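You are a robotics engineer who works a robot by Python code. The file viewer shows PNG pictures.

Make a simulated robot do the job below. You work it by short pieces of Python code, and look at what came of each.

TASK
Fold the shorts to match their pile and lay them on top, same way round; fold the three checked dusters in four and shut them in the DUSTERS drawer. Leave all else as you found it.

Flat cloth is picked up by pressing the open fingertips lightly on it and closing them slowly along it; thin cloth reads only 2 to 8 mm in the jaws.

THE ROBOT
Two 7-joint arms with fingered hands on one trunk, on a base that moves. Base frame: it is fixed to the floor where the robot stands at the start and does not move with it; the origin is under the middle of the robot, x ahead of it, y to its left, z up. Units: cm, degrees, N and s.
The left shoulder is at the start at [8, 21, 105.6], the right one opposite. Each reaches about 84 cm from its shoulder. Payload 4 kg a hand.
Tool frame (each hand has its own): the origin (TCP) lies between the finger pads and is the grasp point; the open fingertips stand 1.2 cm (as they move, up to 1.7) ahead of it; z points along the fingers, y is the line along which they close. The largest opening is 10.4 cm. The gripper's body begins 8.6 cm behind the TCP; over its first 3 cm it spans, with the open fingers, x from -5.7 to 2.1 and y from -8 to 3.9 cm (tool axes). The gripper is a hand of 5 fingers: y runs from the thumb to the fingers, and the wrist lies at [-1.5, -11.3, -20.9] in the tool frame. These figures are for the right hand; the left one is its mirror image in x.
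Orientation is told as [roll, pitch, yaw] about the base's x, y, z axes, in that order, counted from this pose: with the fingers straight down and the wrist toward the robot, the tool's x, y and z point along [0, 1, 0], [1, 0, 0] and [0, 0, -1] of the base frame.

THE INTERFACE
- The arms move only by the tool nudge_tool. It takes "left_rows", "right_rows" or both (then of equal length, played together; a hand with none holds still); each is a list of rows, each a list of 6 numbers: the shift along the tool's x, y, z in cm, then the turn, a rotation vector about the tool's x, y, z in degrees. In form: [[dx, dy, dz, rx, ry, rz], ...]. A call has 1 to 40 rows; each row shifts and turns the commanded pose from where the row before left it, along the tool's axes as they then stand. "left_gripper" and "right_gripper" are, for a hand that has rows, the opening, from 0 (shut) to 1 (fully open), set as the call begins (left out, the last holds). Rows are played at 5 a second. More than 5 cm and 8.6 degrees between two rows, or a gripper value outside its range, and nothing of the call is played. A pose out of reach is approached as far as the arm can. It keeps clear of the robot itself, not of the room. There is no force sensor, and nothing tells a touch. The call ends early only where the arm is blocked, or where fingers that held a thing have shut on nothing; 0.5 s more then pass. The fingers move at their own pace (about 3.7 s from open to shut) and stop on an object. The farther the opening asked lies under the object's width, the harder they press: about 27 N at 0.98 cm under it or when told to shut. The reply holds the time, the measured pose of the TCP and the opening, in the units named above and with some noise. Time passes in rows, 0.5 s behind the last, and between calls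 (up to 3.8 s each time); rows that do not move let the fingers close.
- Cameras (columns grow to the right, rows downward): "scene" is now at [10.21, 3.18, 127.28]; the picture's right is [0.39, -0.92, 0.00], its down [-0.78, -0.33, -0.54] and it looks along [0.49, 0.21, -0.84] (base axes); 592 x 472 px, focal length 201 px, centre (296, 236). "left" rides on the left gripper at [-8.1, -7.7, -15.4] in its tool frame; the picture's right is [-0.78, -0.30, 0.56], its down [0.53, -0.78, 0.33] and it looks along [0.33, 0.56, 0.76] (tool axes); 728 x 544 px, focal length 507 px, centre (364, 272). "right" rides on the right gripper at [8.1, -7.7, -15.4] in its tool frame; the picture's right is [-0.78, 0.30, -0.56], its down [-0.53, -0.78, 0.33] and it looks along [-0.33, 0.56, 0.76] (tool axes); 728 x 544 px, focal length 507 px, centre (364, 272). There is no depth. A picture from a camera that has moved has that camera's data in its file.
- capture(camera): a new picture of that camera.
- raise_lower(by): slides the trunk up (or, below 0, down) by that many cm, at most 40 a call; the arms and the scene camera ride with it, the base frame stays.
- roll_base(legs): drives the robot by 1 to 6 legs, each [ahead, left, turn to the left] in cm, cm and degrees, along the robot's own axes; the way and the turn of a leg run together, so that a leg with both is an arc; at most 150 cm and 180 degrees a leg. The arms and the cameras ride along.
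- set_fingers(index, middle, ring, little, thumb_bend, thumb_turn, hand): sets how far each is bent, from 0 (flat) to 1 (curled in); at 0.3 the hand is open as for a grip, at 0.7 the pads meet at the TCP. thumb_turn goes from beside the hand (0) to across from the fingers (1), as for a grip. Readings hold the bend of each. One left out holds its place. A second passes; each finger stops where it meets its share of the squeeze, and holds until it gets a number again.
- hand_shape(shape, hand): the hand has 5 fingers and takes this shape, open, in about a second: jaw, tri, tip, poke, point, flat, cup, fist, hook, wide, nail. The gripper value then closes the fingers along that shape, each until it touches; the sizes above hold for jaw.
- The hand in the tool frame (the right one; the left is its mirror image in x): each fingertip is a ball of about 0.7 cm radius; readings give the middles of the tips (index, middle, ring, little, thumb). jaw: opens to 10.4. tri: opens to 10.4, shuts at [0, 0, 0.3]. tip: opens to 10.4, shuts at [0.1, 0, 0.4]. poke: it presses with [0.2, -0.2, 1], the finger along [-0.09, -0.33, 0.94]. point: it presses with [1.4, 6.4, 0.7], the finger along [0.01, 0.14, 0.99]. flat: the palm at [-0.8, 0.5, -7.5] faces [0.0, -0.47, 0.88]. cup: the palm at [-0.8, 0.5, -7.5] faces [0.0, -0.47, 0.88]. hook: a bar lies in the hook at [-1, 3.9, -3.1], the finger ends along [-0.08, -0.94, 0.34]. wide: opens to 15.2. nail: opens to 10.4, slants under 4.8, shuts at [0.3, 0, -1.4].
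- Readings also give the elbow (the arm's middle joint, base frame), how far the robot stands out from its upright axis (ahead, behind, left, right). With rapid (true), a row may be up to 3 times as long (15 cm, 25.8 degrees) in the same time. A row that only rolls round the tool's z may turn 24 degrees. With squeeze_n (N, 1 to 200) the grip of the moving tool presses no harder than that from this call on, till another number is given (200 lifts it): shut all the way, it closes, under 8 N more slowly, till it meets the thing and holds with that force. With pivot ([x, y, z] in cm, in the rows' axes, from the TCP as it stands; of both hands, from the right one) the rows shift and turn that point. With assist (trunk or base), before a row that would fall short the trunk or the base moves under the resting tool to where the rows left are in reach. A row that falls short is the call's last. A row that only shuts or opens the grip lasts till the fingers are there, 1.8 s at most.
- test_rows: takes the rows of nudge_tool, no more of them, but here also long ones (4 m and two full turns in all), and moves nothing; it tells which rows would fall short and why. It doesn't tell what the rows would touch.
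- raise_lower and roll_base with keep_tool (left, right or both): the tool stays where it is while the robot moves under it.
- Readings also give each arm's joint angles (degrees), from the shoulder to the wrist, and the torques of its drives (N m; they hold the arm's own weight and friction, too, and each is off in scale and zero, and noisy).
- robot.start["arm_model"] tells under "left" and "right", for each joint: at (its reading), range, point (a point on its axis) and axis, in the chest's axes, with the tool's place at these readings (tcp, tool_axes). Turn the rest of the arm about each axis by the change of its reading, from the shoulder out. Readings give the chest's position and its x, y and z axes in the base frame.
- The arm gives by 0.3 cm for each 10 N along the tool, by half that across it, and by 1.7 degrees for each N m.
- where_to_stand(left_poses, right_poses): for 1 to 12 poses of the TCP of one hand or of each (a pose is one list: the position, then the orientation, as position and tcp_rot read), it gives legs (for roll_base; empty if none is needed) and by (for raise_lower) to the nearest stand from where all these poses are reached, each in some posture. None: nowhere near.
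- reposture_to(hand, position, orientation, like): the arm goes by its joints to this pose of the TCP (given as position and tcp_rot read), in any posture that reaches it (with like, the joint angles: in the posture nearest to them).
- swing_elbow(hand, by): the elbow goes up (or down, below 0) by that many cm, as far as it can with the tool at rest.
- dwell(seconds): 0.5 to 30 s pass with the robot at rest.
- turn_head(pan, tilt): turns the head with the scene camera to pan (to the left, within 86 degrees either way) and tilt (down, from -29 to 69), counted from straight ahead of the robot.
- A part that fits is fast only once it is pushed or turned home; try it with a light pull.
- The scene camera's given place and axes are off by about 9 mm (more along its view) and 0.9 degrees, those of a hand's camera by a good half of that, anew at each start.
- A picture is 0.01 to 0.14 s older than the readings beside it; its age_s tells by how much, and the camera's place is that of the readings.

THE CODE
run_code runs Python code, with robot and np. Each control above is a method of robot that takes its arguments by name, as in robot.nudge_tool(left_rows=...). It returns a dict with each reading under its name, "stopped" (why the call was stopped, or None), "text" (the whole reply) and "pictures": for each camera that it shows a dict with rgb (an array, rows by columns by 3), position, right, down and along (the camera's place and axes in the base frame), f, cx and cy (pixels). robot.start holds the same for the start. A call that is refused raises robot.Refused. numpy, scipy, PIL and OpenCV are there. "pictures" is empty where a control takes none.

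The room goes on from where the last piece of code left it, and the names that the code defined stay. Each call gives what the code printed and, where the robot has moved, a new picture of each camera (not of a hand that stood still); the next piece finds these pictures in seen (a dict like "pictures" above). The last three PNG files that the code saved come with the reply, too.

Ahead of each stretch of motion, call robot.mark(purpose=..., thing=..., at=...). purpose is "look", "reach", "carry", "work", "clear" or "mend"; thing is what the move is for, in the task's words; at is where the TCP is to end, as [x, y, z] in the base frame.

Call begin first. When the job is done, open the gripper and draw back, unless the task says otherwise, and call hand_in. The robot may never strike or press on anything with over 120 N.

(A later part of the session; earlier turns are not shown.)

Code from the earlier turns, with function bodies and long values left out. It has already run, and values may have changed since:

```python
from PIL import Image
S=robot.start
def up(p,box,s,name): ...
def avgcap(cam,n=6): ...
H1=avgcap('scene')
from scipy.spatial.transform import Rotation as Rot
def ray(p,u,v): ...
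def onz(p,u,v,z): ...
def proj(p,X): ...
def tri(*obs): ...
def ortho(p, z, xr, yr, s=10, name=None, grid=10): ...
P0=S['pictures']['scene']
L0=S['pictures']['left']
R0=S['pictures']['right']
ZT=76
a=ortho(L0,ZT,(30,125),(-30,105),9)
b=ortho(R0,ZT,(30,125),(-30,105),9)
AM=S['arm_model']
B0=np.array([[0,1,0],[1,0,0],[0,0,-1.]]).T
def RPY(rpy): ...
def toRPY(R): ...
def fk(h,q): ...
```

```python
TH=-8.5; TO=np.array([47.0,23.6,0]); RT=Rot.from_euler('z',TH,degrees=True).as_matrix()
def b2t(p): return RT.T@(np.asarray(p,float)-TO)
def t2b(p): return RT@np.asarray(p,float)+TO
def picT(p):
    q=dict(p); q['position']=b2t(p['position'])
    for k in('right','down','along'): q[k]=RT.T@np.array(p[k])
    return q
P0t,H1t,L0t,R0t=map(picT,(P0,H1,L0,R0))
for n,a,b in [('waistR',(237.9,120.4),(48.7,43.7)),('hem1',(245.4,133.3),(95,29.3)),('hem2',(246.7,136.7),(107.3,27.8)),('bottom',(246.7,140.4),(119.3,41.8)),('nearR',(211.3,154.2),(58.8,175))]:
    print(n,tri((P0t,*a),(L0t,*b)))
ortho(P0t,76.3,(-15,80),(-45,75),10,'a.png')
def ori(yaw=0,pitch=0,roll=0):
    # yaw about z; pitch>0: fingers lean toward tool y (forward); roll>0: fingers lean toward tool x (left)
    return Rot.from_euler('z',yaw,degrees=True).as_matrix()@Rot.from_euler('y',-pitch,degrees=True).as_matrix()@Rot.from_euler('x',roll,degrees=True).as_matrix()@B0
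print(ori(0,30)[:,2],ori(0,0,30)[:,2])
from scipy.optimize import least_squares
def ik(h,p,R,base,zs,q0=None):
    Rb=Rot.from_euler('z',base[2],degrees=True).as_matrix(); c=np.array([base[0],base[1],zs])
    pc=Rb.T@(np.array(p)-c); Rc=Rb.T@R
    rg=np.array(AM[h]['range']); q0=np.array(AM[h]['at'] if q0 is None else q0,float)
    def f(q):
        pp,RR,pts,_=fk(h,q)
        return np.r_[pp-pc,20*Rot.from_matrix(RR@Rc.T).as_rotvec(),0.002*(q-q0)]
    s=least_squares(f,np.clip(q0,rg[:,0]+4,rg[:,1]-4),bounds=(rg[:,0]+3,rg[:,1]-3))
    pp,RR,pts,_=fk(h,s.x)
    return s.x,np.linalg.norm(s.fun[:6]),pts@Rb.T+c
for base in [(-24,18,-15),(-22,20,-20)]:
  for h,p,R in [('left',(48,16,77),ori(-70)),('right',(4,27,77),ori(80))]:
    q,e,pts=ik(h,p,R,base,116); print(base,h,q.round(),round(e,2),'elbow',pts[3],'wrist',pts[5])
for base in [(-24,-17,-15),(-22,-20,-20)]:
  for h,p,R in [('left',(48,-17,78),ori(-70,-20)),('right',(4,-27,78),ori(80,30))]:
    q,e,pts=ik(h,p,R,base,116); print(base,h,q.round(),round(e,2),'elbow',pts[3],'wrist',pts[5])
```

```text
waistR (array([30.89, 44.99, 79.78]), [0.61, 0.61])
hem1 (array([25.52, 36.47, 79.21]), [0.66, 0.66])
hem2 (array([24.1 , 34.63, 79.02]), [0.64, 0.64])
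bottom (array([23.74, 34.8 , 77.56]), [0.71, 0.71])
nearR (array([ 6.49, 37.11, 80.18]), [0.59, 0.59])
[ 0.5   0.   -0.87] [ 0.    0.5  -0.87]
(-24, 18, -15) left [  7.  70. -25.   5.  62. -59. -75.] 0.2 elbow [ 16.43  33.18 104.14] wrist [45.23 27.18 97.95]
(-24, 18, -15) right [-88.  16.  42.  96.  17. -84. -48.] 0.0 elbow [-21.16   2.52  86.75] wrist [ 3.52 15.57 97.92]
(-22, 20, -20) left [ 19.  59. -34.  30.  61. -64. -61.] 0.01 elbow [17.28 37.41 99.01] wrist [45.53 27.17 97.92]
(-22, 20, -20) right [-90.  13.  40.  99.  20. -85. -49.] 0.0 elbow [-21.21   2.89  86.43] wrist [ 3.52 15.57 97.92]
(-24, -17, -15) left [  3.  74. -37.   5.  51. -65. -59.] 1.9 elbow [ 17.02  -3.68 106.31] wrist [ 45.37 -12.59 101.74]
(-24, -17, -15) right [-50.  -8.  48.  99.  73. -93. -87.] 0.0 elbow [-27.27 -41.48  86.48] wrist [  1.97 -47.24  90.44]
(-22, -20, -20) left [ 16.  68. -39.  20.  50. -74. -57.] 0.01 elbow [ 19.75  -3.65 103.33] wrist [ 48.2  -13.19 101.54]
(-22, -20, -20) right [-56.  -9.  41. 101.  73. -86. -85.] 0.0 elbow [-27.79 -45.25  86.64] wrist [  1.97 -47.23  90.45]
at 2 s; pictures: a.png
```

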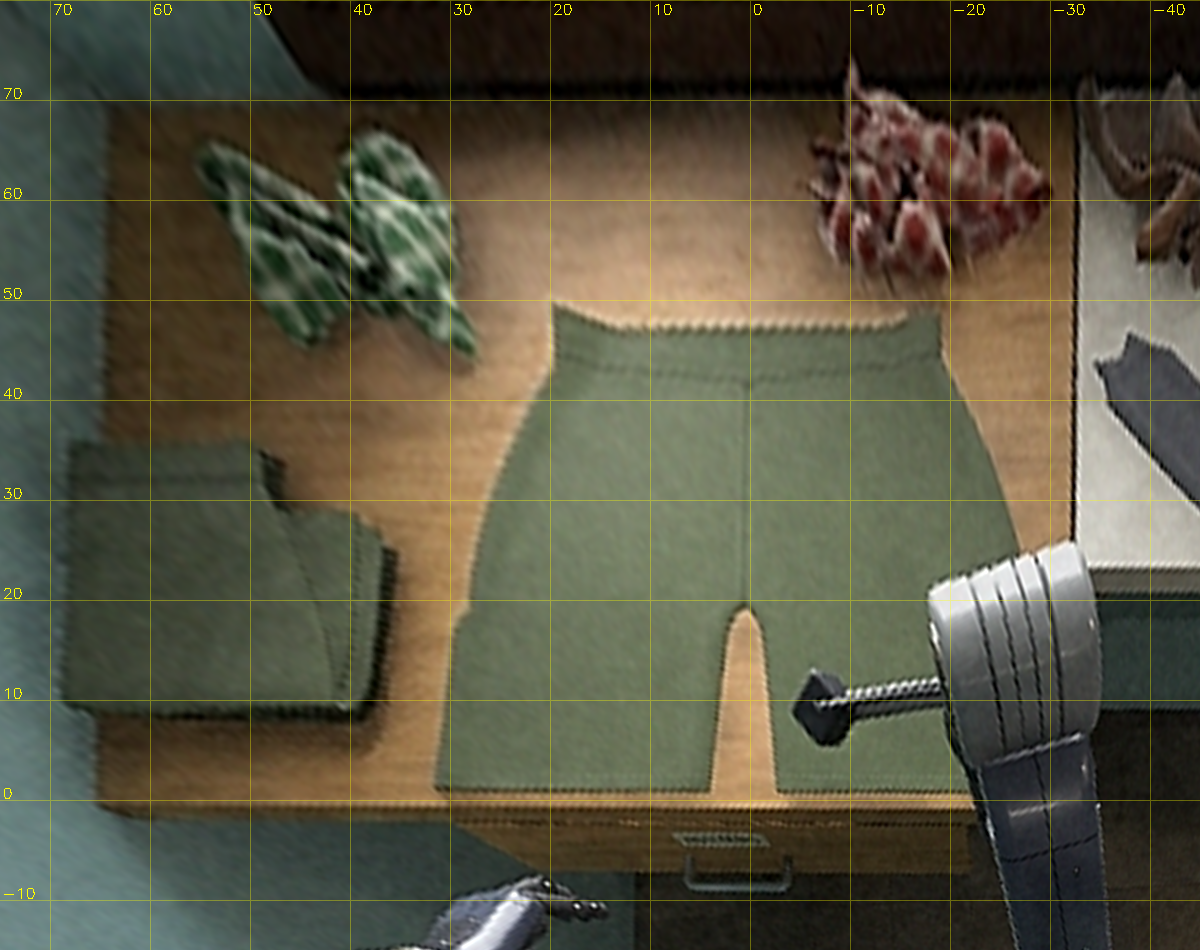

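```python
ST={}; CMD={}; LOG=[]
def upd(r,sync=()):
    ST.update({k:v for k,v in r.items() if k!='pictures'})
    for h in sync: CMD[h]=meas(h)
    if r.get('stopped'): print('STOPPED:',r['stopped'])
    return r
def meas(h): return b2t(ST[h+'_position']), RT.T@RPY(ST[h+'_tcp_rot'])
def basepose():
    x,y,hd=ST['robot x, y, heading']; p=b2t([x,y,0]); return np.array([p[0],p[1],hd-TH])
def tips(h):
    p,R=meas(h); return p+np.array(ST[h+'_fingertips'])@R.T
def mark(purpose,thing,at): robot.mark(purpose=purpose,thing=thing,at=[round(float(v),1) for v in t2b(at)])
def leg_to(goal,frm=None):
    b=basepose() if frm is None else np.array(frm,float); th=np.radians(goal[2]-b[2]); h=np.radians(b[2])
    d=np.array([[np.cos(h),np.sin(h)],[-np.sin(h),np.cos(h)]])@(np.array(goal[:2])-b[:2])
    if abs(th)>1e-3:
        V=np.array([[np.sin(th),-(1-np.cos(th))],[1-np.cos(th),np.sin(th)]])/th; d=np.linalg.solve(V,d)
    return [float(d[0]),float(d[1]),float(np.degrees(th))]
def show():
    print('t',ST['t'],'base',basepose(),'chest z',ST['chest position'][2])
    for h in('left','right'):
        p,R=meas(h); print(h,p,'z',R[:,2],'y',R[:,1],'w',ST[h+'_grip_width'],'err',p-CMD[h][0],'q',np.round(ST[h+'_joint angles']),'elb',b2t(ST[h+'_elbow']))
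def cap(cam,n=4): return picT(avgcap(cam,n))
upd(S,('left','right'))
mark('reach','shorts',(20,45,90))
upd(robot.raise_lower(by=10),('left','right'))
lg=leg_to((-21,19,-22)); print(lg)
upd(robot.roll_base(legs=[lg]),('left','right'))
upd(robot.turn_head(pan=18,tilt=52))
show()
```

```text
[16.513821389328445, 52.244625308203894, -30.799999999999997]
t 8.5 base [-20.76  18.72 -22.2 ] chest z 115.58
left [23.47 44.34 89.41] z [-0. -0. -1.] y [ 0.93 -0.38 -0.  ] w 10.37 err [ 0.13  0.17 -0.09] q [  96.   20.  -40.  124.   44. -107.  -28.] elb [-4.36 44.04 86.8 ]
right [19.29  4.15 93.32] z [-0. -0. -1.] y [ 0.93 -0.38 -0.  ] w 10.37 err [ 0.14  0.17 -0.02] q [-77.  42.  45. 110. -47. -97.   6.] elb [-11.54  12.94  92.4 ]
at 8 s; pictures: scene, right, left
```

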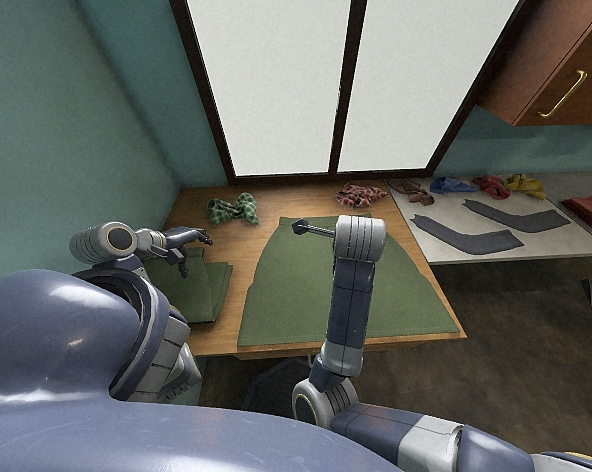

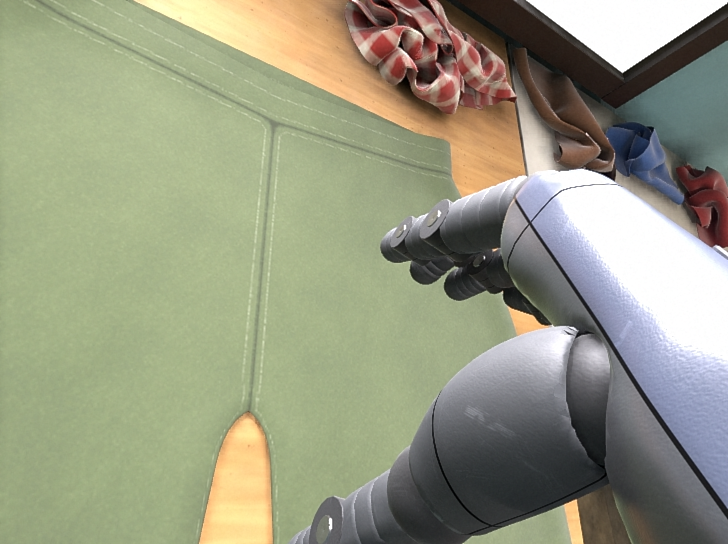

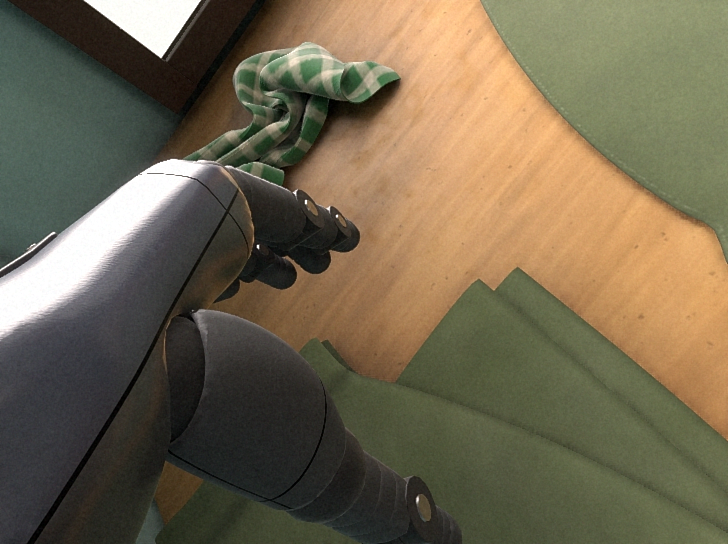

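```python
P1,L1,R1=cap('scene',8),cap('left'),cap('right')
up(P1,(150,170,480,370),4.5,'a.png')
ortho(R1,76.3,(-5,75),(-45,45),12,'b.png')
ortho(L1,76.3,(-5,75),(0,75),12,'c.png')
```

```text
at 8 s; pictures: a.png, b.png, c.png
```

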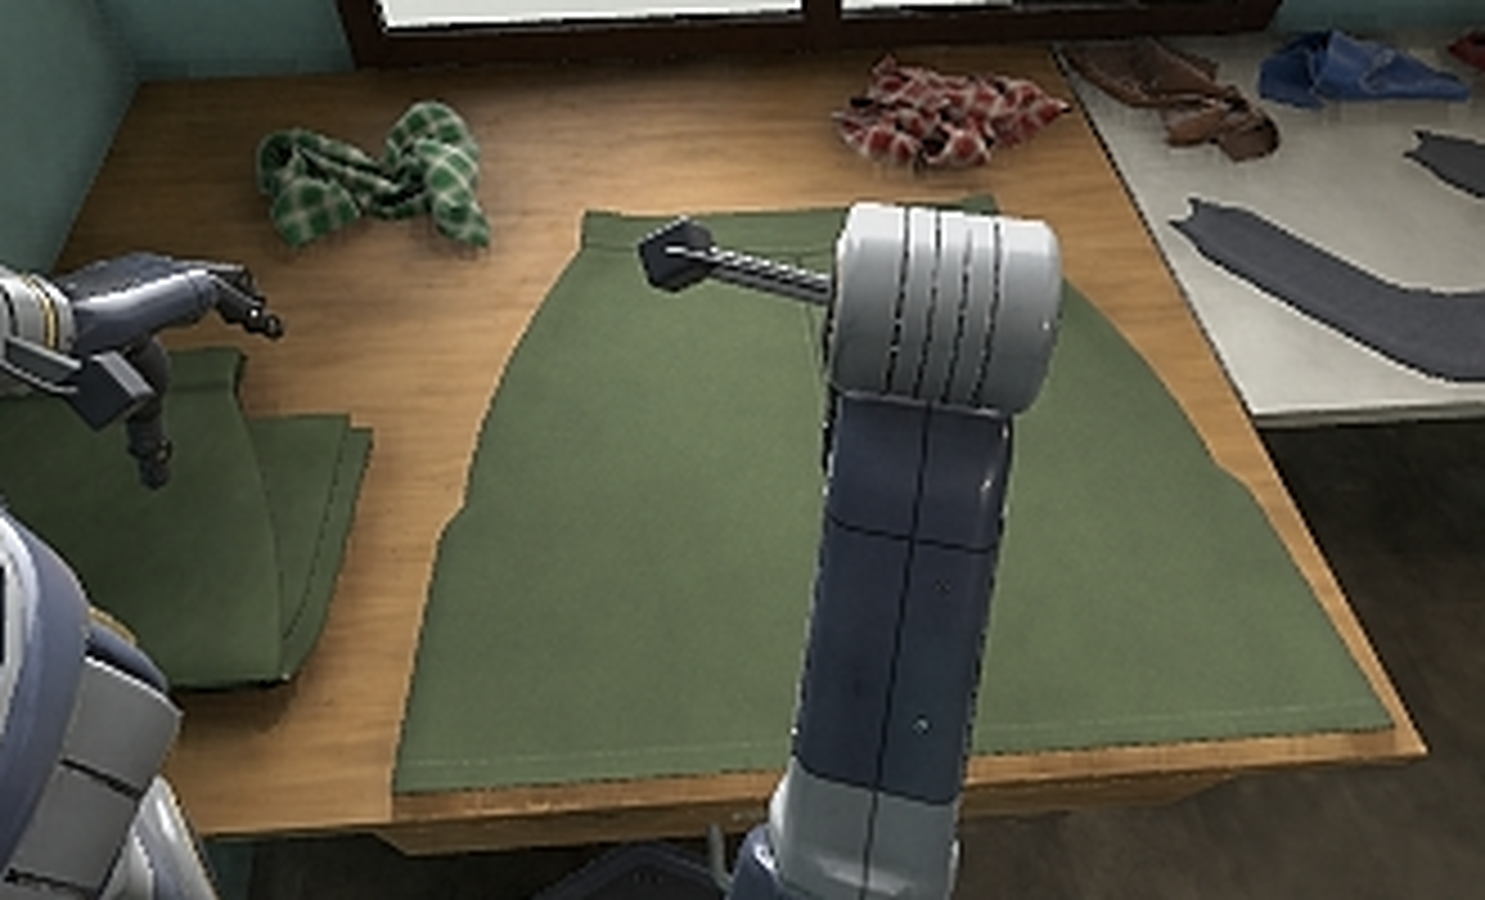

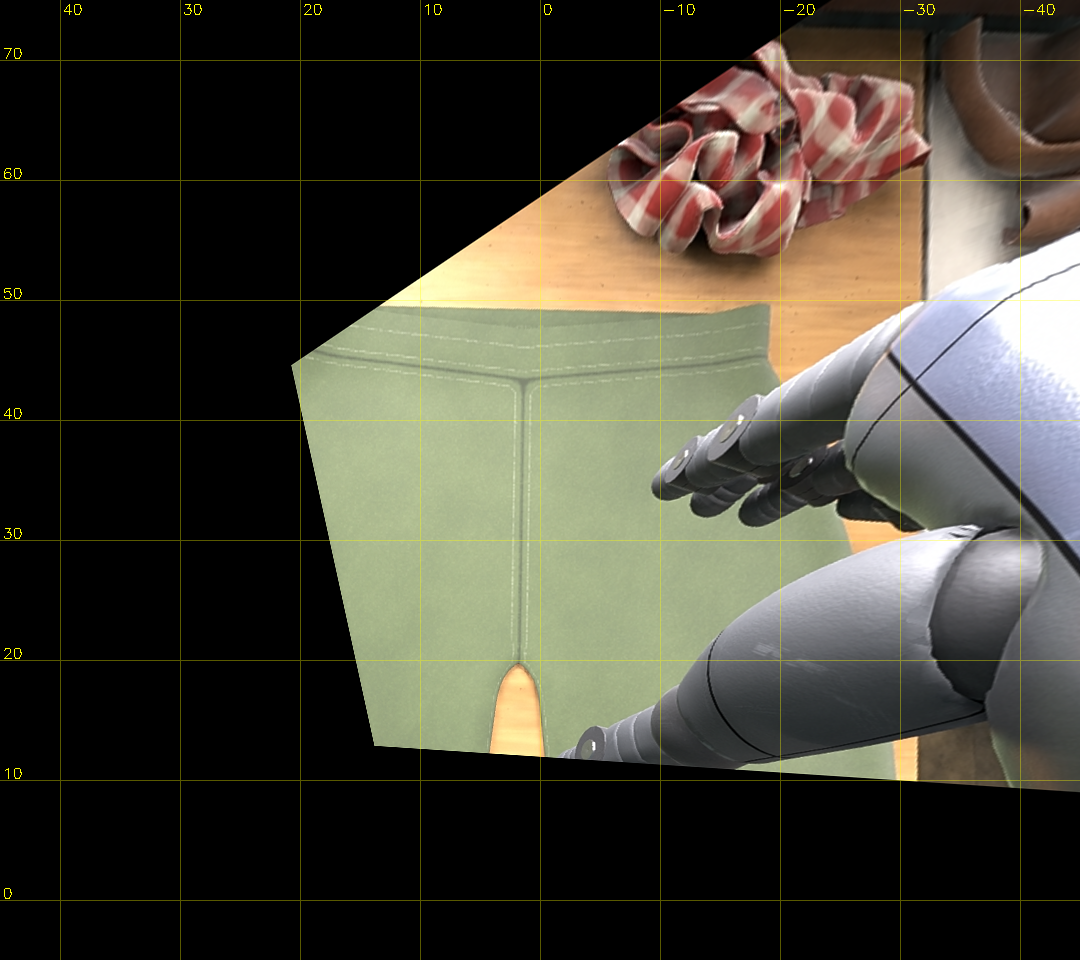

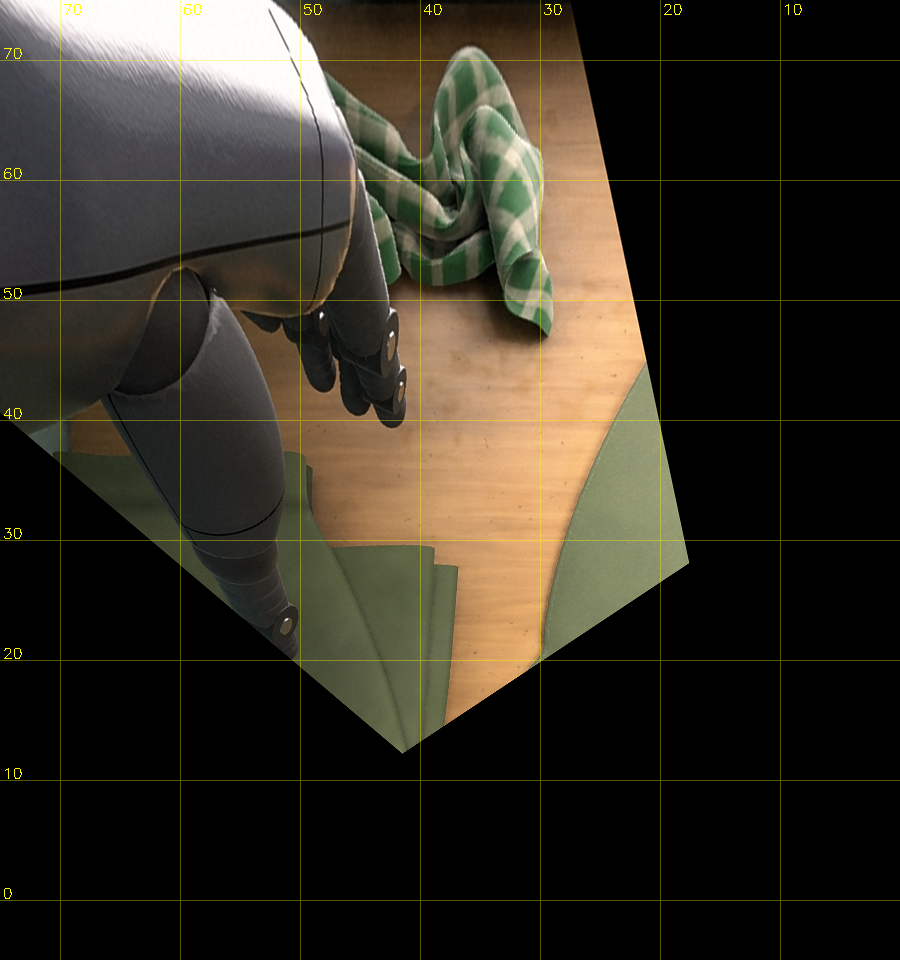

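```python
def a0(x,y): return (140+x/4.5,60+y/4.5)
def h1(x,y): return (x/4.5,200+y/4.5)
def p1(x,y): return (150+x/4.5,170+y/4.5)
V={'P0':(P0t,'scene'),'H1':(H1t,'scene'),'P1':(P1,'scene'),'L0':(L0t,'left'),'L1':(L1,'left'),'R0':(R0t,'right'),'R1':(R1,'right')}
OBS={
'sock':dict(P0=(422.4,172.4),R0=(583,103.5),H1=(202.9,228.9),P1=p1(1170,222)),
'labTL':dict(L0=(405,114),H1=(25.1,438.4),P0=a0(527,670)),
'labTR':dict(L0=(557.5,17.5),H1=(87.8,406.7),P0=a0(625,716)),
'postL':dict(L0=(427,158),H1=h1(174,1095),P0=a0(526,703)),
'postR':dict(L0=(595,63),H1=h1(470,935),P0=a0(640,762)),
'bendL':dict(L0=(441,192),H1=h1(155,1175),P0=a0(505,730)),
'bendR':dict(L0=(612,100),H1=h1(458,1005),P0=a0(615,787)),
'hemR':dict(H1=h1(992,540),P1=p1(1395,727)),
'waistL':dict(P0=a0(749,288),H1=h1(122,327),P1=p1(585,211)),
'waistR':dict(P0=a0(1112,412),H1=h1(718,155),P1=p1(992,194),R1=(450,142)),
'crotch':dict(P0=a0(760,524),H1=h1(405,538),R1=(248,412)),
'junc':dict(P0=a0(886,388),H1=h1(440,293),R1=(275,125),P1=p1(800,258)),
'hemL':dict(P0=a0(334,518),P1=p1(393,794)),
'pwaist':dict(P0=(237.9,120.4),L0=(48.7,43.7),P1=p1(240,348),L1=(316,338)),
'phem1':dict(P0=(245.4,133.3),L0=(95,29.3),P1=p1(350,414),L1=(479,279)),
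'phem2':dict(P0=(246.7,136.7),L0=(107.3,27.8),P1=p1(373,429),L1=(518,267)),
'pnear':dict(P0=(211.3,154.2),L0=(58.8,175),P1=p1(280,676)),
'tabR':dict(H1=h1(1030,547),P1=p1(1428,751)),
'gtip':dict(P0=a0(657,292),P1=p1(488,246),L1=(401,78)),
'rtip':dict(P0=a0(1272,382),H1=h1(830,57),P1=p1(1071,107),R1=(516,99)),
'notch':dict(P0=a0(500,418),P1=p1(465,505),L1=(715,227),L0=(165,31)),
}
def tipsS(r,h): return b2t(r[h+'_position'])+np.array(r[h+'_fingertips'])@(RT.T@RPY(r[h+'_tcp_rot'])).T
KN=[('P0',tipsS(S,'left')[0],a0(380,693)),('P0',tipsS(S,'left')[4],a0(262,828)),('P1',tips('left')[0],p1(272,325)),('P1',tips('left')[4],p1(153,472)),
    ('R1',tips('right')[0],(397,246)),('L1',tips('left')[0],(343,236)),('R1',tips('right')[2],(460,285)),('L1',tips('left')[2],(281,273))]
for v,X,uv in KN: print(v,proj(V[v][0],X),np.array(uv))
CAL={c:np.zeros(6) for c in('scene','left','right')}
def corr(p,c):
    M=np.array([p['right'],p['down'],p['along']]).T
    q=dict(p); q['position']=p['position']+M@c[:3]; M2=M@Rot.from_rotvec(np.radians(c[3:])).as_matrix()
    q['right'],q['down'],q['along']=M2.T; return q
def BA(V,OBS,KN):
    names=list(OBS); X0=np.array([tri(*[(V[v][0],*uv) for v,uv in OBS[n].items()])[0] for n in names])
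    cs=['scene','left','right']
    def f(x):
        C={c:x[6*i:6*i+6] for i,c in enumerate(cs)}; X=x[18:].reshape(-1,3)
        W={v:corr(p,C[c]) for v,(p,c) in V.items()}; res=[]
        for n,Xi in zip(names,X):
            for v,uv in OBS[n].items(): res+=list((proj(W[v],Xi)-uv)/(0.6 if V[v][1]=='scene' else 1.8))
        for v,Xk,uv in KN: res+=list((proj(W[v],Xk)-uv)/(0.8 if V[v][1]=='scene' else 3))
        res+=list(C['scene']/[.6,.6,.9,.6,.6,.6])+list(C['left']/.35)+list(C['right']/.35)
        return np.array(res)
    s=least_squares(f,np.r_[np.zeros(18),X0.ravel()],loss='soft_l1')
    print('rms',np.sqrt(np.mean(s.fun**2)))
    return {c:s.x[6*i:6*i+6] for i,c in enumerate(cs)},dict(zip(names,s.x[18:].reshape(-1,3)))
CAL,PT=BA(V,OBS,KN)
print(CAL)
for n in PT: print(n,PT[n])
```

```text
P0 [221.29 212.3 ] [224.44 214.  ]
P0 [195.42 241.79] [198.22 244.  ]
P1 [207.12 240.48] [210.44 242.22]
P1 [180.58 273.01] [184.   274.89]
R1 [391.29 243.42] [397 246]
L1 [335.89 242.81] [343 236]
R1 [451.96 281.4 ] [460 285]
L1 [277.14 277.3 ] [281 273]
rms 0.5862463836705684
{'scene': array([-0.05,  0.09, -0.77,  0.57, -0.48,  0.39]), 'left': array([-0.2 ,  0.11,  0.15, -0.45,  0.11,  0.16]), 'right': array([-0.18, -0.08,  0.79,  0.25,  0.05, -0.07])}
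sock [ 44.84 -34.14  76.08]
labTL [-0.22 12.31 71.84]
labTR [-0.33  2.3  71.85]
postL [-0.28 13.19 67.15]
postR [-0.53  1.29 67.23]
bendL [-3.47 13.05 67.18]
bendR [-3.62  1.56 67.22]
hemR [  0.96 -29.55  76.4 ]
waistL [49.49 20.51 77.78]
waistR [ 49.32 -18.33  76.84]
crotch [20.25  1.71 76.02]
junc [42.77  1.47 76.69]
hemL [ 1.76 33.36 76.65]
pwaist [35.06 49.21 78.4 ]
phem1 [28.17 39.28 78.25]
phem2 [26.83 37.42 77.99]
pnear [ 8.62 40.68 78.94]
tabR [ -0.36 -31.35  75.74]
gtip [46.77 29.81 76.13]
rtip [ 60.04 -29.73  77.67]
notch [20.62 30.19 76.55]
at 8 s; pictures: none, as the robot has not moved
```

```python
from scipy.spatial.transform import Slerp
ZT=75.85
def cap(cam,n=4): return corr(picT(avgcap(cam,n)),CAL[cam])
def lerp(A,Bp,s):
    rv=Rot.from_matrix(A[1].T@Bp[1]).as_rotvec()
    return (A[0]+(np.asarray(Bp[0],float)-A[0])*s, A[1]@Rot.from_rotvec(rv*s).as_matrix())
def ang(Ra,Rb): return np.degrees(np.linalg.norm(Rot.from_matrix(Ra.T@Rb).as_rotvec()))
def plan(W,v=3.5,w=7.5,ease=True,n=None):
    # W: {hand:[(p,R),...]} equal lengths -> {hand:[poses]}
    P={h:[CMD[h]]+[(np.array(p,float),R) for p,R in W[h]] for h in W}
    m=len(next(iter(P.values())))-1
    vs=v if hasattr(v,'__len__') else [v]*m
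    d=[max(max(np.linalg.norm(P[h][i+1][0]-P[h][i][0])/vs[i],ang(P[h][i][1],P[h][i+1][1])/w) for h in P)+1e-6 for i in range(m)]
    c=np.r_[0,np.cumsum(d)]; T=c[-1]
    N=max(1,int(np.ceil(T+(1 if ease and T>2 else 0)))) if n is None else n
    wt=np.ones(N)
    if ease and N>3: wt[0]=wt[-1]=.5
    s=np.cumsum(wt)/wt.sum()*T
    out={h:[] for h in P}
    for t in s:
        i=min(m-1,np.searchsorted(c,t-1e-9)-1); i=max(i,0)
        for h in P: out[h].append(lerp(P[h][i],P[h][i+1],min(1,(t-c[i])/d[i])))
    return out
def torows(h,poses,start=None):
    cur=CMD[h] if start is None else start; rows=[]
    for p,R in poses:
        rows.append([float(x) for x in np.r_[cur[1].T@(p-cur[0]),np.degrees(Rot.from_matrix(cur[1].T@R).as_rotvec())]]); cur=(p,R)
    return rows
def play(PL,g={},**kw):
    N=len(next(iter(PL.values())))
    for k in range(0,N,40):
        args={h+'_rows':torows(h,PL[h][k:k+40]) for h in PL}
        if k==0:
            for h,x in g.items():
                if x is not None: args[h+'_gripper']=float(x)
        r=robot.nudge_tool(**args,**kw); upd(r); LOG.append(r['text'])
        for h in PL: CMD[h]=PL[h][k:k+40][-1]
        extra=[l for l in r['text'].split('\n') if l.split(':')[0] not in r]
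        if extra: print('>>',extra)
        if r.get('stopped'):
            for h in PL: CMD[h]=meas(h)
            return r
    return r
def test(PL):
    N=len(next(iter(PL.values()))); st=max(1,int(np.ceil(N/40)))
    r=robot.test_rows(**{h+'_rows':torows(h,PL[h][::-1][::st][::-1]) for h in PL}); print('TEST',N,'rows:',r['text']); return r
def W_(left,right): return {h:x for h,x in(('left',left),('right',right)) if x is not None}
def go(left=None,right=None,lg=None,rg=None,v=3.5,w=7.5,n=None,ease=True,**kw):
    return play(plan(W_(left,right),v,w,ease,n),{h:x for h,x in(('left',lg),('right',rg)) if x is not None},**kw)
def tgo(left=None,right=None,v=3.5,w=7.5): return test(plan(W_(left,right),v,w))
for h in('left','right'): CMD[h]=meas(h)
tgo(left=[((45.5,18.5,82),ori(-80)),((45.5,18.5,76.8),ori(-80))],right=[((5,30,82),ori(85)),((5,30,76.8),ori(85))])
```

```text
TEST 17 rows: every row is in reach
left fingertips at the last pose, as now bent (base frame): [[94.2, 29.3, 76.6], [95.9, 29.2, 76.5], [97.6, 29.2, 76.9], [99.0, 29.5, 78.8], [94.5, 41.0, 76.7]]
right fingertips at the last pose, as now bent (base frame): [[57.0, 58.2, 76.6], [58.7, 57.9, 76.5], [60.4, 57.5, 76.9], [61.8, 57.0, 78.8], [54.9, 46.7, 76.7]]
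at 8 s; pictures: scene
```

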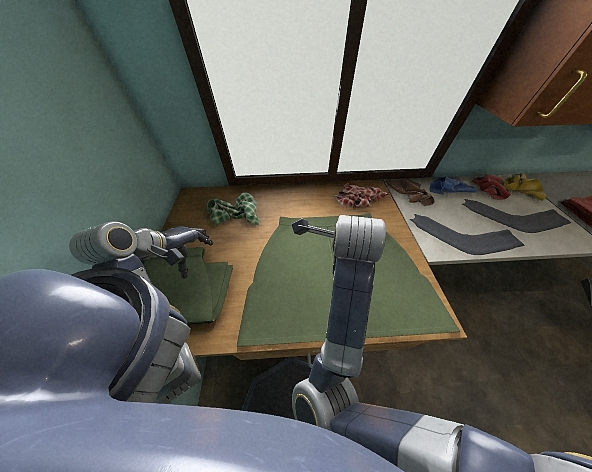

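```python
mark('reach','shorts',(45.5,18.5,82))
go(left=[((38,27,87),ori(-60)),((45.5,18.5,82),ori(-80))],right=[((8,21,87),ori(50)),((5,30,82),ori(85))],lg=0.42,rg=0.42)
show()
for h in('left','right'): print(ST[h+'_fingertips'],ST[h+'_bend'])
L2,R2,P2=cap('left'),cap('right'),cap('scene')
ortho(L2,76.3,(30,65),(0,40),20,'a.png',grid=5)
ortho(R2,76.3,(-8,27),(15,55),20,'b.png',grid=5)
```

```text
t 12.9 base [-20.76  18.72 -22.2 ] chest z 115.58
left [45.4  18.42 82.05] z [ 0. -0. -1.] y [ 0.18 -0.98  0.  ] w 4.32 err [-0.1  -0.08  0.05] q [ 35.  56. -45.  53.  68. -77. -59.] elb [17.58 42.06 97.6 ]
right [ 4.94 29.9  82.03] z [-0. -0. -1.] y [ 0.09  1.   -0.  ] w 4.32 err [-0.06 -0.1   0.03] q [-88.  25.  34.  97.  15. -94. -49.] elb [-17.94   7.03  87.6 ]
[[-0.58, 2.84, 0.42], [1.13, 2.9, 0.47], [2.73, 3.05, 0.0], [4.23, 3.14, -1.17], [0.0, -2.91, 0.3]] [0.53, 0.53, 0.53, 0.54, 0.54, 1.0]
[[0.63, 2.9, 0.36], [-1.12, 2.82, 0.38], [-2.76, 2.92, -0.02], [-4.21, 3.0, -1.27], [-0.02, -2.91, 0.28]] [0.53, 0.53, 0.53, 0.54, 0.54, 1.0]
at 13 s; pictures: scene, right, left, a.png, b.png
```

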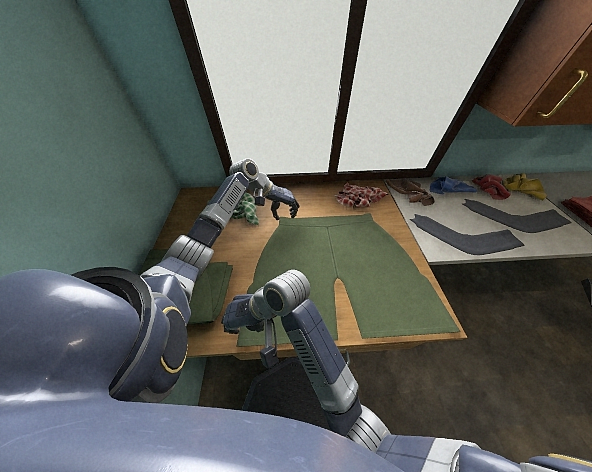

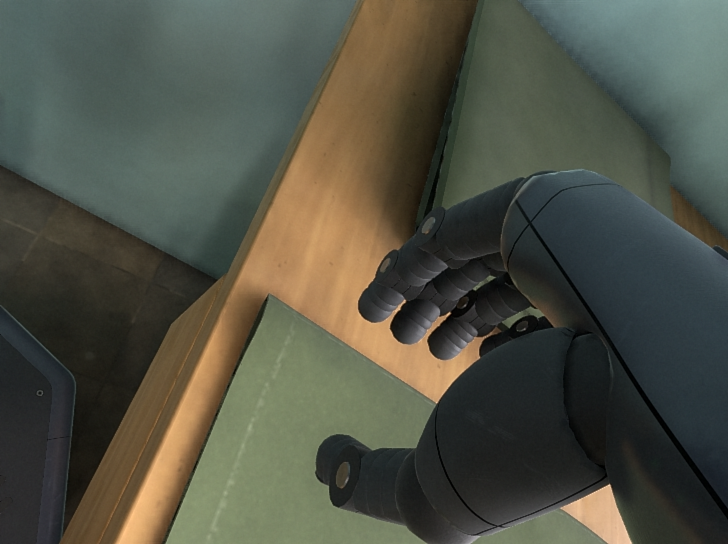

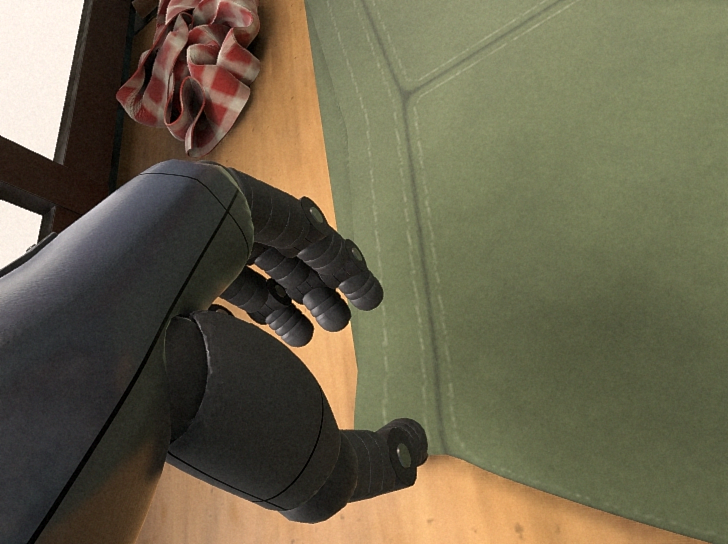

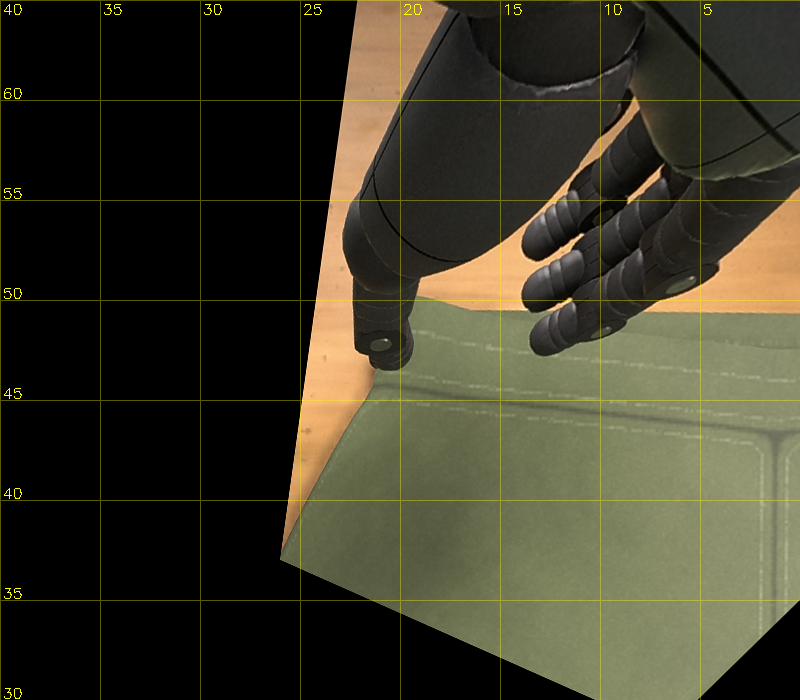

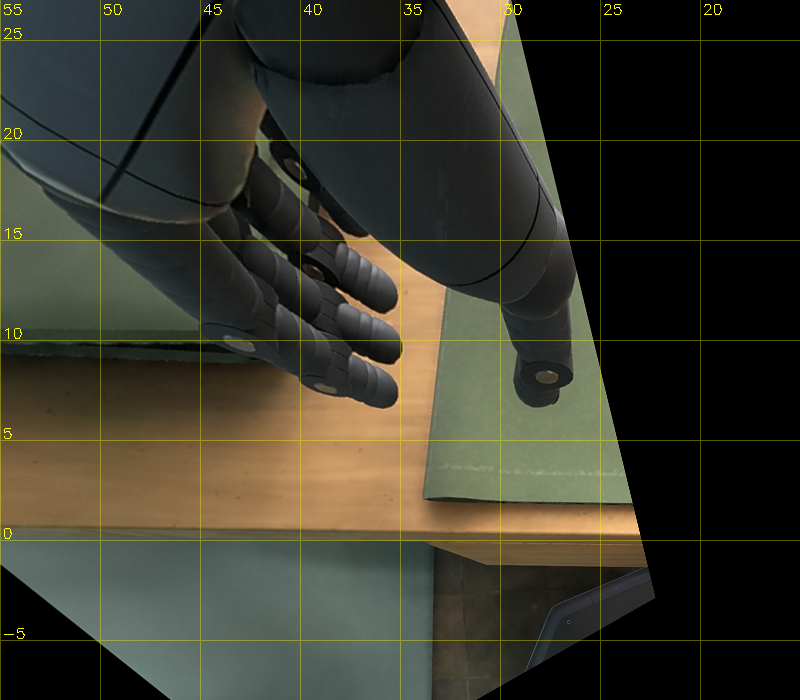

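```python
def tq(h): return np.array(ST[h+'_joint torques'])
def force(h,tq0):
    # external force on the tool from the change of joint torques (N, table frame)
    q=ST[h+'_joint angles']; p,R,pts,axs=fk(h,q)
    J=np.array([np.cross(axs[i],(p-pts[i])/100) for i in range(7)])
    F=np.linalg.lstsq(J,-(tq(h)-tq0),rcond=None)[0]
    return Rot.from_euler('z',basepose()[2],degrees=True).as_matrix()@F
T0={h:tq(h) for h in('left','right')}
mark('reach','shorts',(46,18.6,77.0))
go(left=[((46,18.6,78.2),ori(-80)),((46,18.6,77.0),ori(-80))],right=[((5,30.6,78.2),ori(85)),((5,30.6,77.0),ori(85))],v=[2,0.6])
show()
for h in('left','right'): print(ST[h+'_fingertips'],ST[h+'_bend'],force(h,T0[h]),tips(h)[:,2]-.7)
```

```text
t 14.2 base [-20.76  18.72 -22.2 ] chest z 115.64
left [45.92 18.46 77.42] z [ 0.   -0.01 -1.  ] y [ 0.18 -0.98  0.01] w 4.32 err [-0.08 -0.14  0.42] q [ 33.  54. -46.  45.  69. -72. -66.] elb [17.28 41.31 97.  ]
right [ 4.85 30.51 77.32] z [ 0. -0. -1.] y [ 0.09  1.   -0.  ] w 4.35 err [-0.15 -0.09  0.32] q [-91.  21.  36.  92.  17. -85. -51.] elb [-19.11   5.43  87.  ]
[[-0.64, 2.82, 0.38], [1.05, 2.82, 0.29], [2.73, 3.05, 0.0], [4.23, 3.14, -1.17], [0.01, -2.94, 0.25]] [0.54, 0.54, 0.53, 0.54, 0.54, 1.0] [-1.09  1.    6.59] [76.36 76.46 76.76 77.93 76.44]
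[[0.63, 2.9, 0.36], [-1.12, 2.82, 0.38], [-2.76, 2.92, -0.02], [-4.21, 3.0, -1.27], [0.03, -2.96, 0.32]] [0.53, 0.54, 0.53, 0.54, 0.53, 1.0] [0.47 0.02 5.01] [76.25 76.24 76.64 77.89 76.31]
at 14 s; pictures: scene, right, left
```

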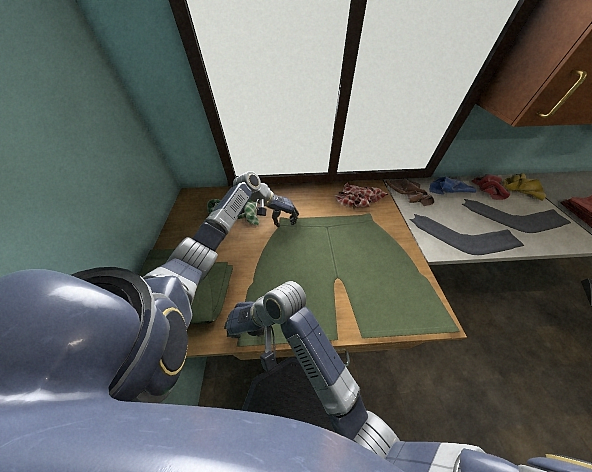

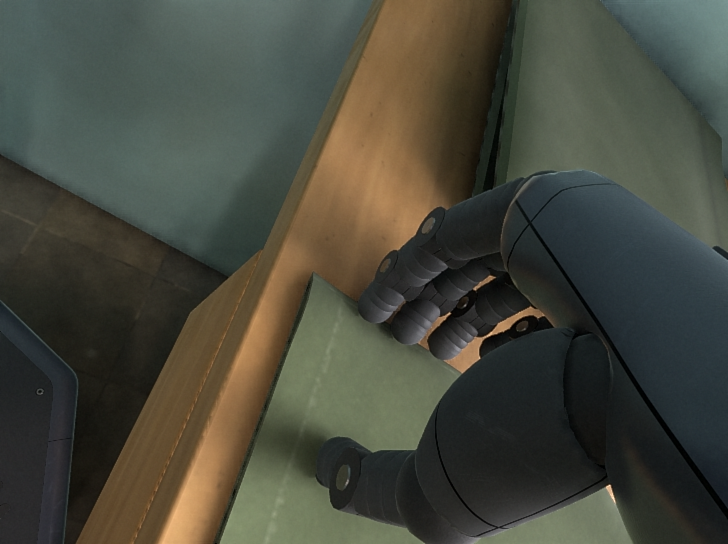

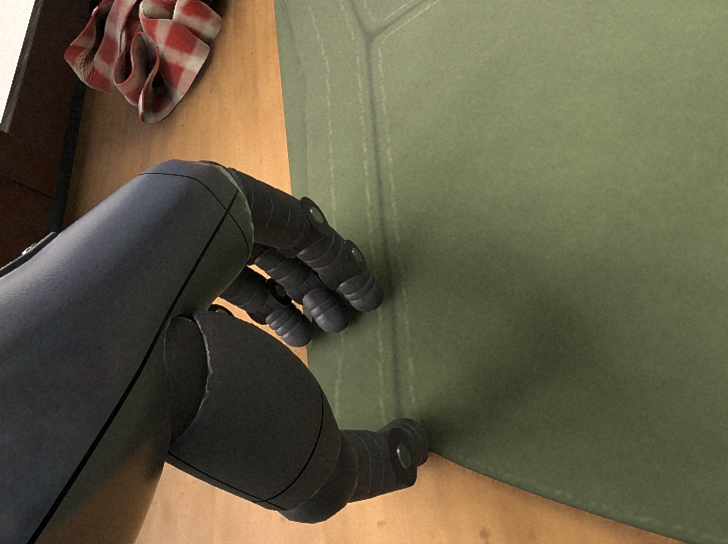

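```python
def grip(lg=None,rg=None,n=1,**kw):
    g={h:x for h,x in(('left',lg),('right',rg)) if x is not None}
    return play({h:[CMD[h]]*n for h in g},g,**kw)
mark('work','shorts',(46,18.6,77.0))
grip(0,0,n=8)
show()
for h in('left','right'): print(ST[h+'_fingertips'],ST[h+'_bend'],force(h,T0[h]),tips(h)[:,2]-.7)
```

```text
t 18.0 base [-20.76  18.72 -22.2 ] chest z 115.61
left [45.95 18.4  77.49] z [ 0.   -0.01 -1.  ] y [ 0.18 -0.98  0.01] w 0.03 err [-0.05 -0.2   0.49] q [ 33.  54. -46.  45.  69. -72. -66.] elb [17.3  41.21 97.  ]
right [ 4.92 30.46 77.31] z [ 0. -0. -1.] y [ 0.09  1.   -0.  ] w 0.0 err [-0.08 -0.14  0.31] q [-91.  21.  36.  92.  17. -85. -51.] elb [-19.11   5.43  87.  ]
[[-0.48, 0.82, 0.36], [0.92, 0.74, 0.47], [2.77, 0.21, 0.07], [4.2, 0.42, -1.19], [-0.05, -0.73, 0.38]] [0.68, 0.7, 0.71, 0.71, 0.7, 1.0] [-0.46 -0.71  6.91] [76.44 76.33 76.73 78.   76.4 ]
[[0.62, -0.01, 0.23], [-1.22, -0.06, 0.36], [-2.78, -0.01, 0.06], [-4.31, 0.12, -1.14], [-0.08, -1.16, 0.19]] [0.71, 0.72, 0.71, 0.72, 0.64, 1.0] [2.61 0.92 4.86] [76.38 76.25 76.56 77.76 76.42]
at 18 s; pictures: scene, right, left
```

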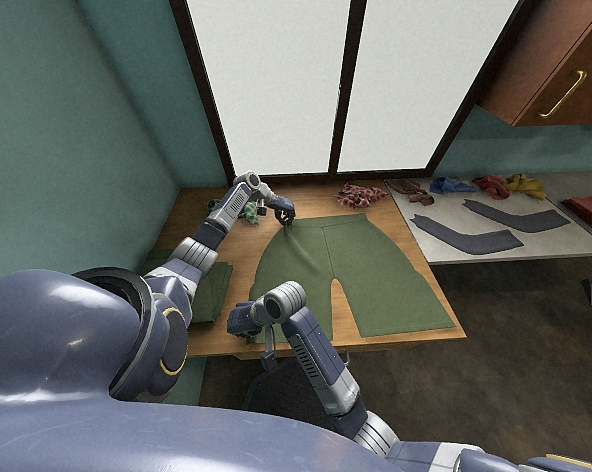

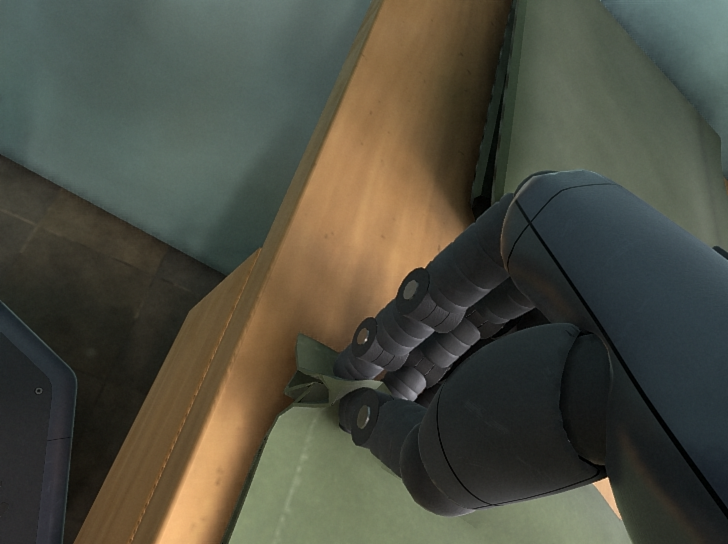

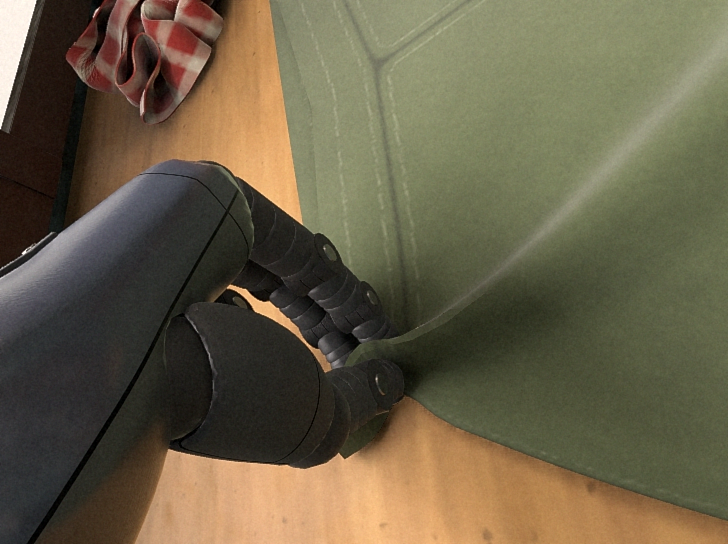

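```python
ZT=76.0
P3=cap('scene',8)
show()
ortho(P3,76.4,(-10,70),(-45,70),11,'a.png')
```

```text
t 18.0 base [-20.76  18.72 -22.2 ] chest z 115.61
left [45.95 18.4  77.49] z [ 0.   -0.01 -1.  ] y [ 0.18 -0.98  0.01] w 0.03 err [-0.05 -0.2   0.49] q [ 33.  54. -46.  45.  69. -72. -66.] elb [17.3  41.21 97.  ]
right [ 4.92 30.46 77.31] z [ 0. -0. -1.] y [ 0.09  1.   -0.  ] w 0.0 err [-0.08 -0.14  0.31] q [-91.  21.  36.  92.  17. -85. -51.] elb [-19.11   5.43  87.  ]
at 18 s; pictures: a.png
```

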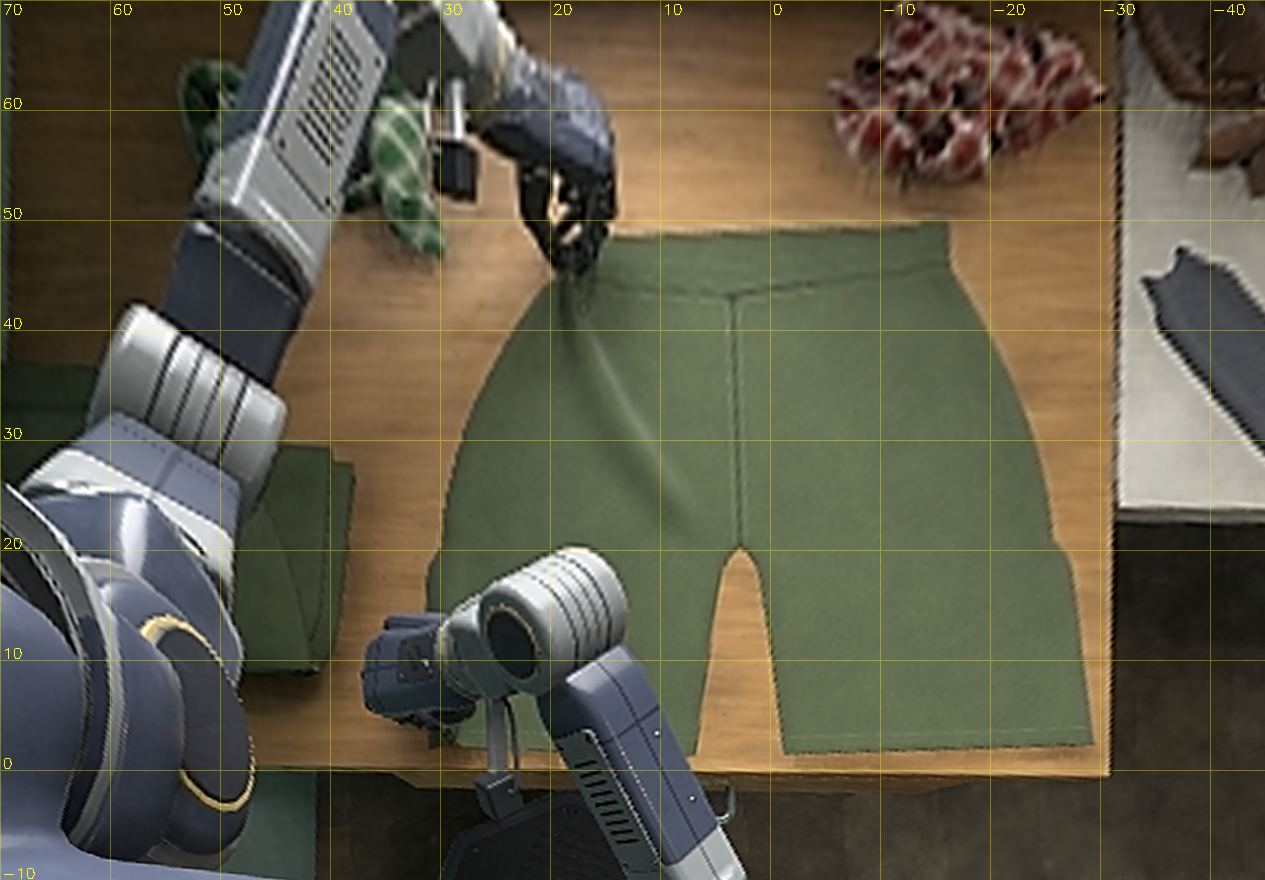

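```python
def arcL(t):
    s=t/180; r=15+(13.8-15)*s
    return (np.array([46+.6*s,3.4+r*np.cos(np.radians(t)),77.4+1.2*s+12.3*np.sin(np.radians(t))]),ori(-80,-30*max(0,(t-70)/110)))
def arcR(t):
    s=t/180; r=28+(26.7-28)*s
    return (np.array([5+1.1*s,2.4+r*np.cos(np.radians(t)),77.3+1.5*s+24*np.sin(np.radians(t))]),ori(85,45*max(0,(t-30)/150)))
ts=np.arange(10,111,10)
PL=plan({'left':[arcL(t) for t in ts],'right':[arcR(t) for t in ts]},v=2.6)
r=test(PL)
if 'every row' in r['text']:
    mark('work','shorts',arcL(110)[0])
    play(PL); show()
```

```text
TEST 21 rows: every row is in reach
left fingertips at the last pose, as now bent (base frame): [[92.1, 14.4, 89.2], [93.5, 14.6, 89.3], [95.3, 15.1, 89.7], [96.8, 14.7, 90.9], [92.5, 15.9, 89.6]]
right fingertips at the last pose, as now bent (base frame): [[50.8, 16.1, 100.5], [52.5, 15.6, 100.4], [54.1, 15.2, 100.7], [55.5, 14.4, 101.9], [51.2, 14.8, 100.1]]
t 23.4 base [-20.76  18.72 -22.2 ] chest z 115.6
left [46.31 -1.79 89.75] z [-0.03  0.18 -0.98] y [ 0.17 -0.97 -0.18] w 0.0 err [-0.05 -0.31  0.06] q [ -5.  84. -47.   8.  66. -72. -50.] elb [ 21.6   23.25 111.3 ]
right [  5.53  -7.05 100.84] z [ 0.04  0.4  -0.91] y [0.08 0.91 0.41] w 0.0 err [-0.14 -0.14  0.07] q [  46.   45.  -37.  102.  109. -115.  -51.] elb [-14.83 -22.54  93.2 ]
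at 24 s; pictures: scene, right, left
```

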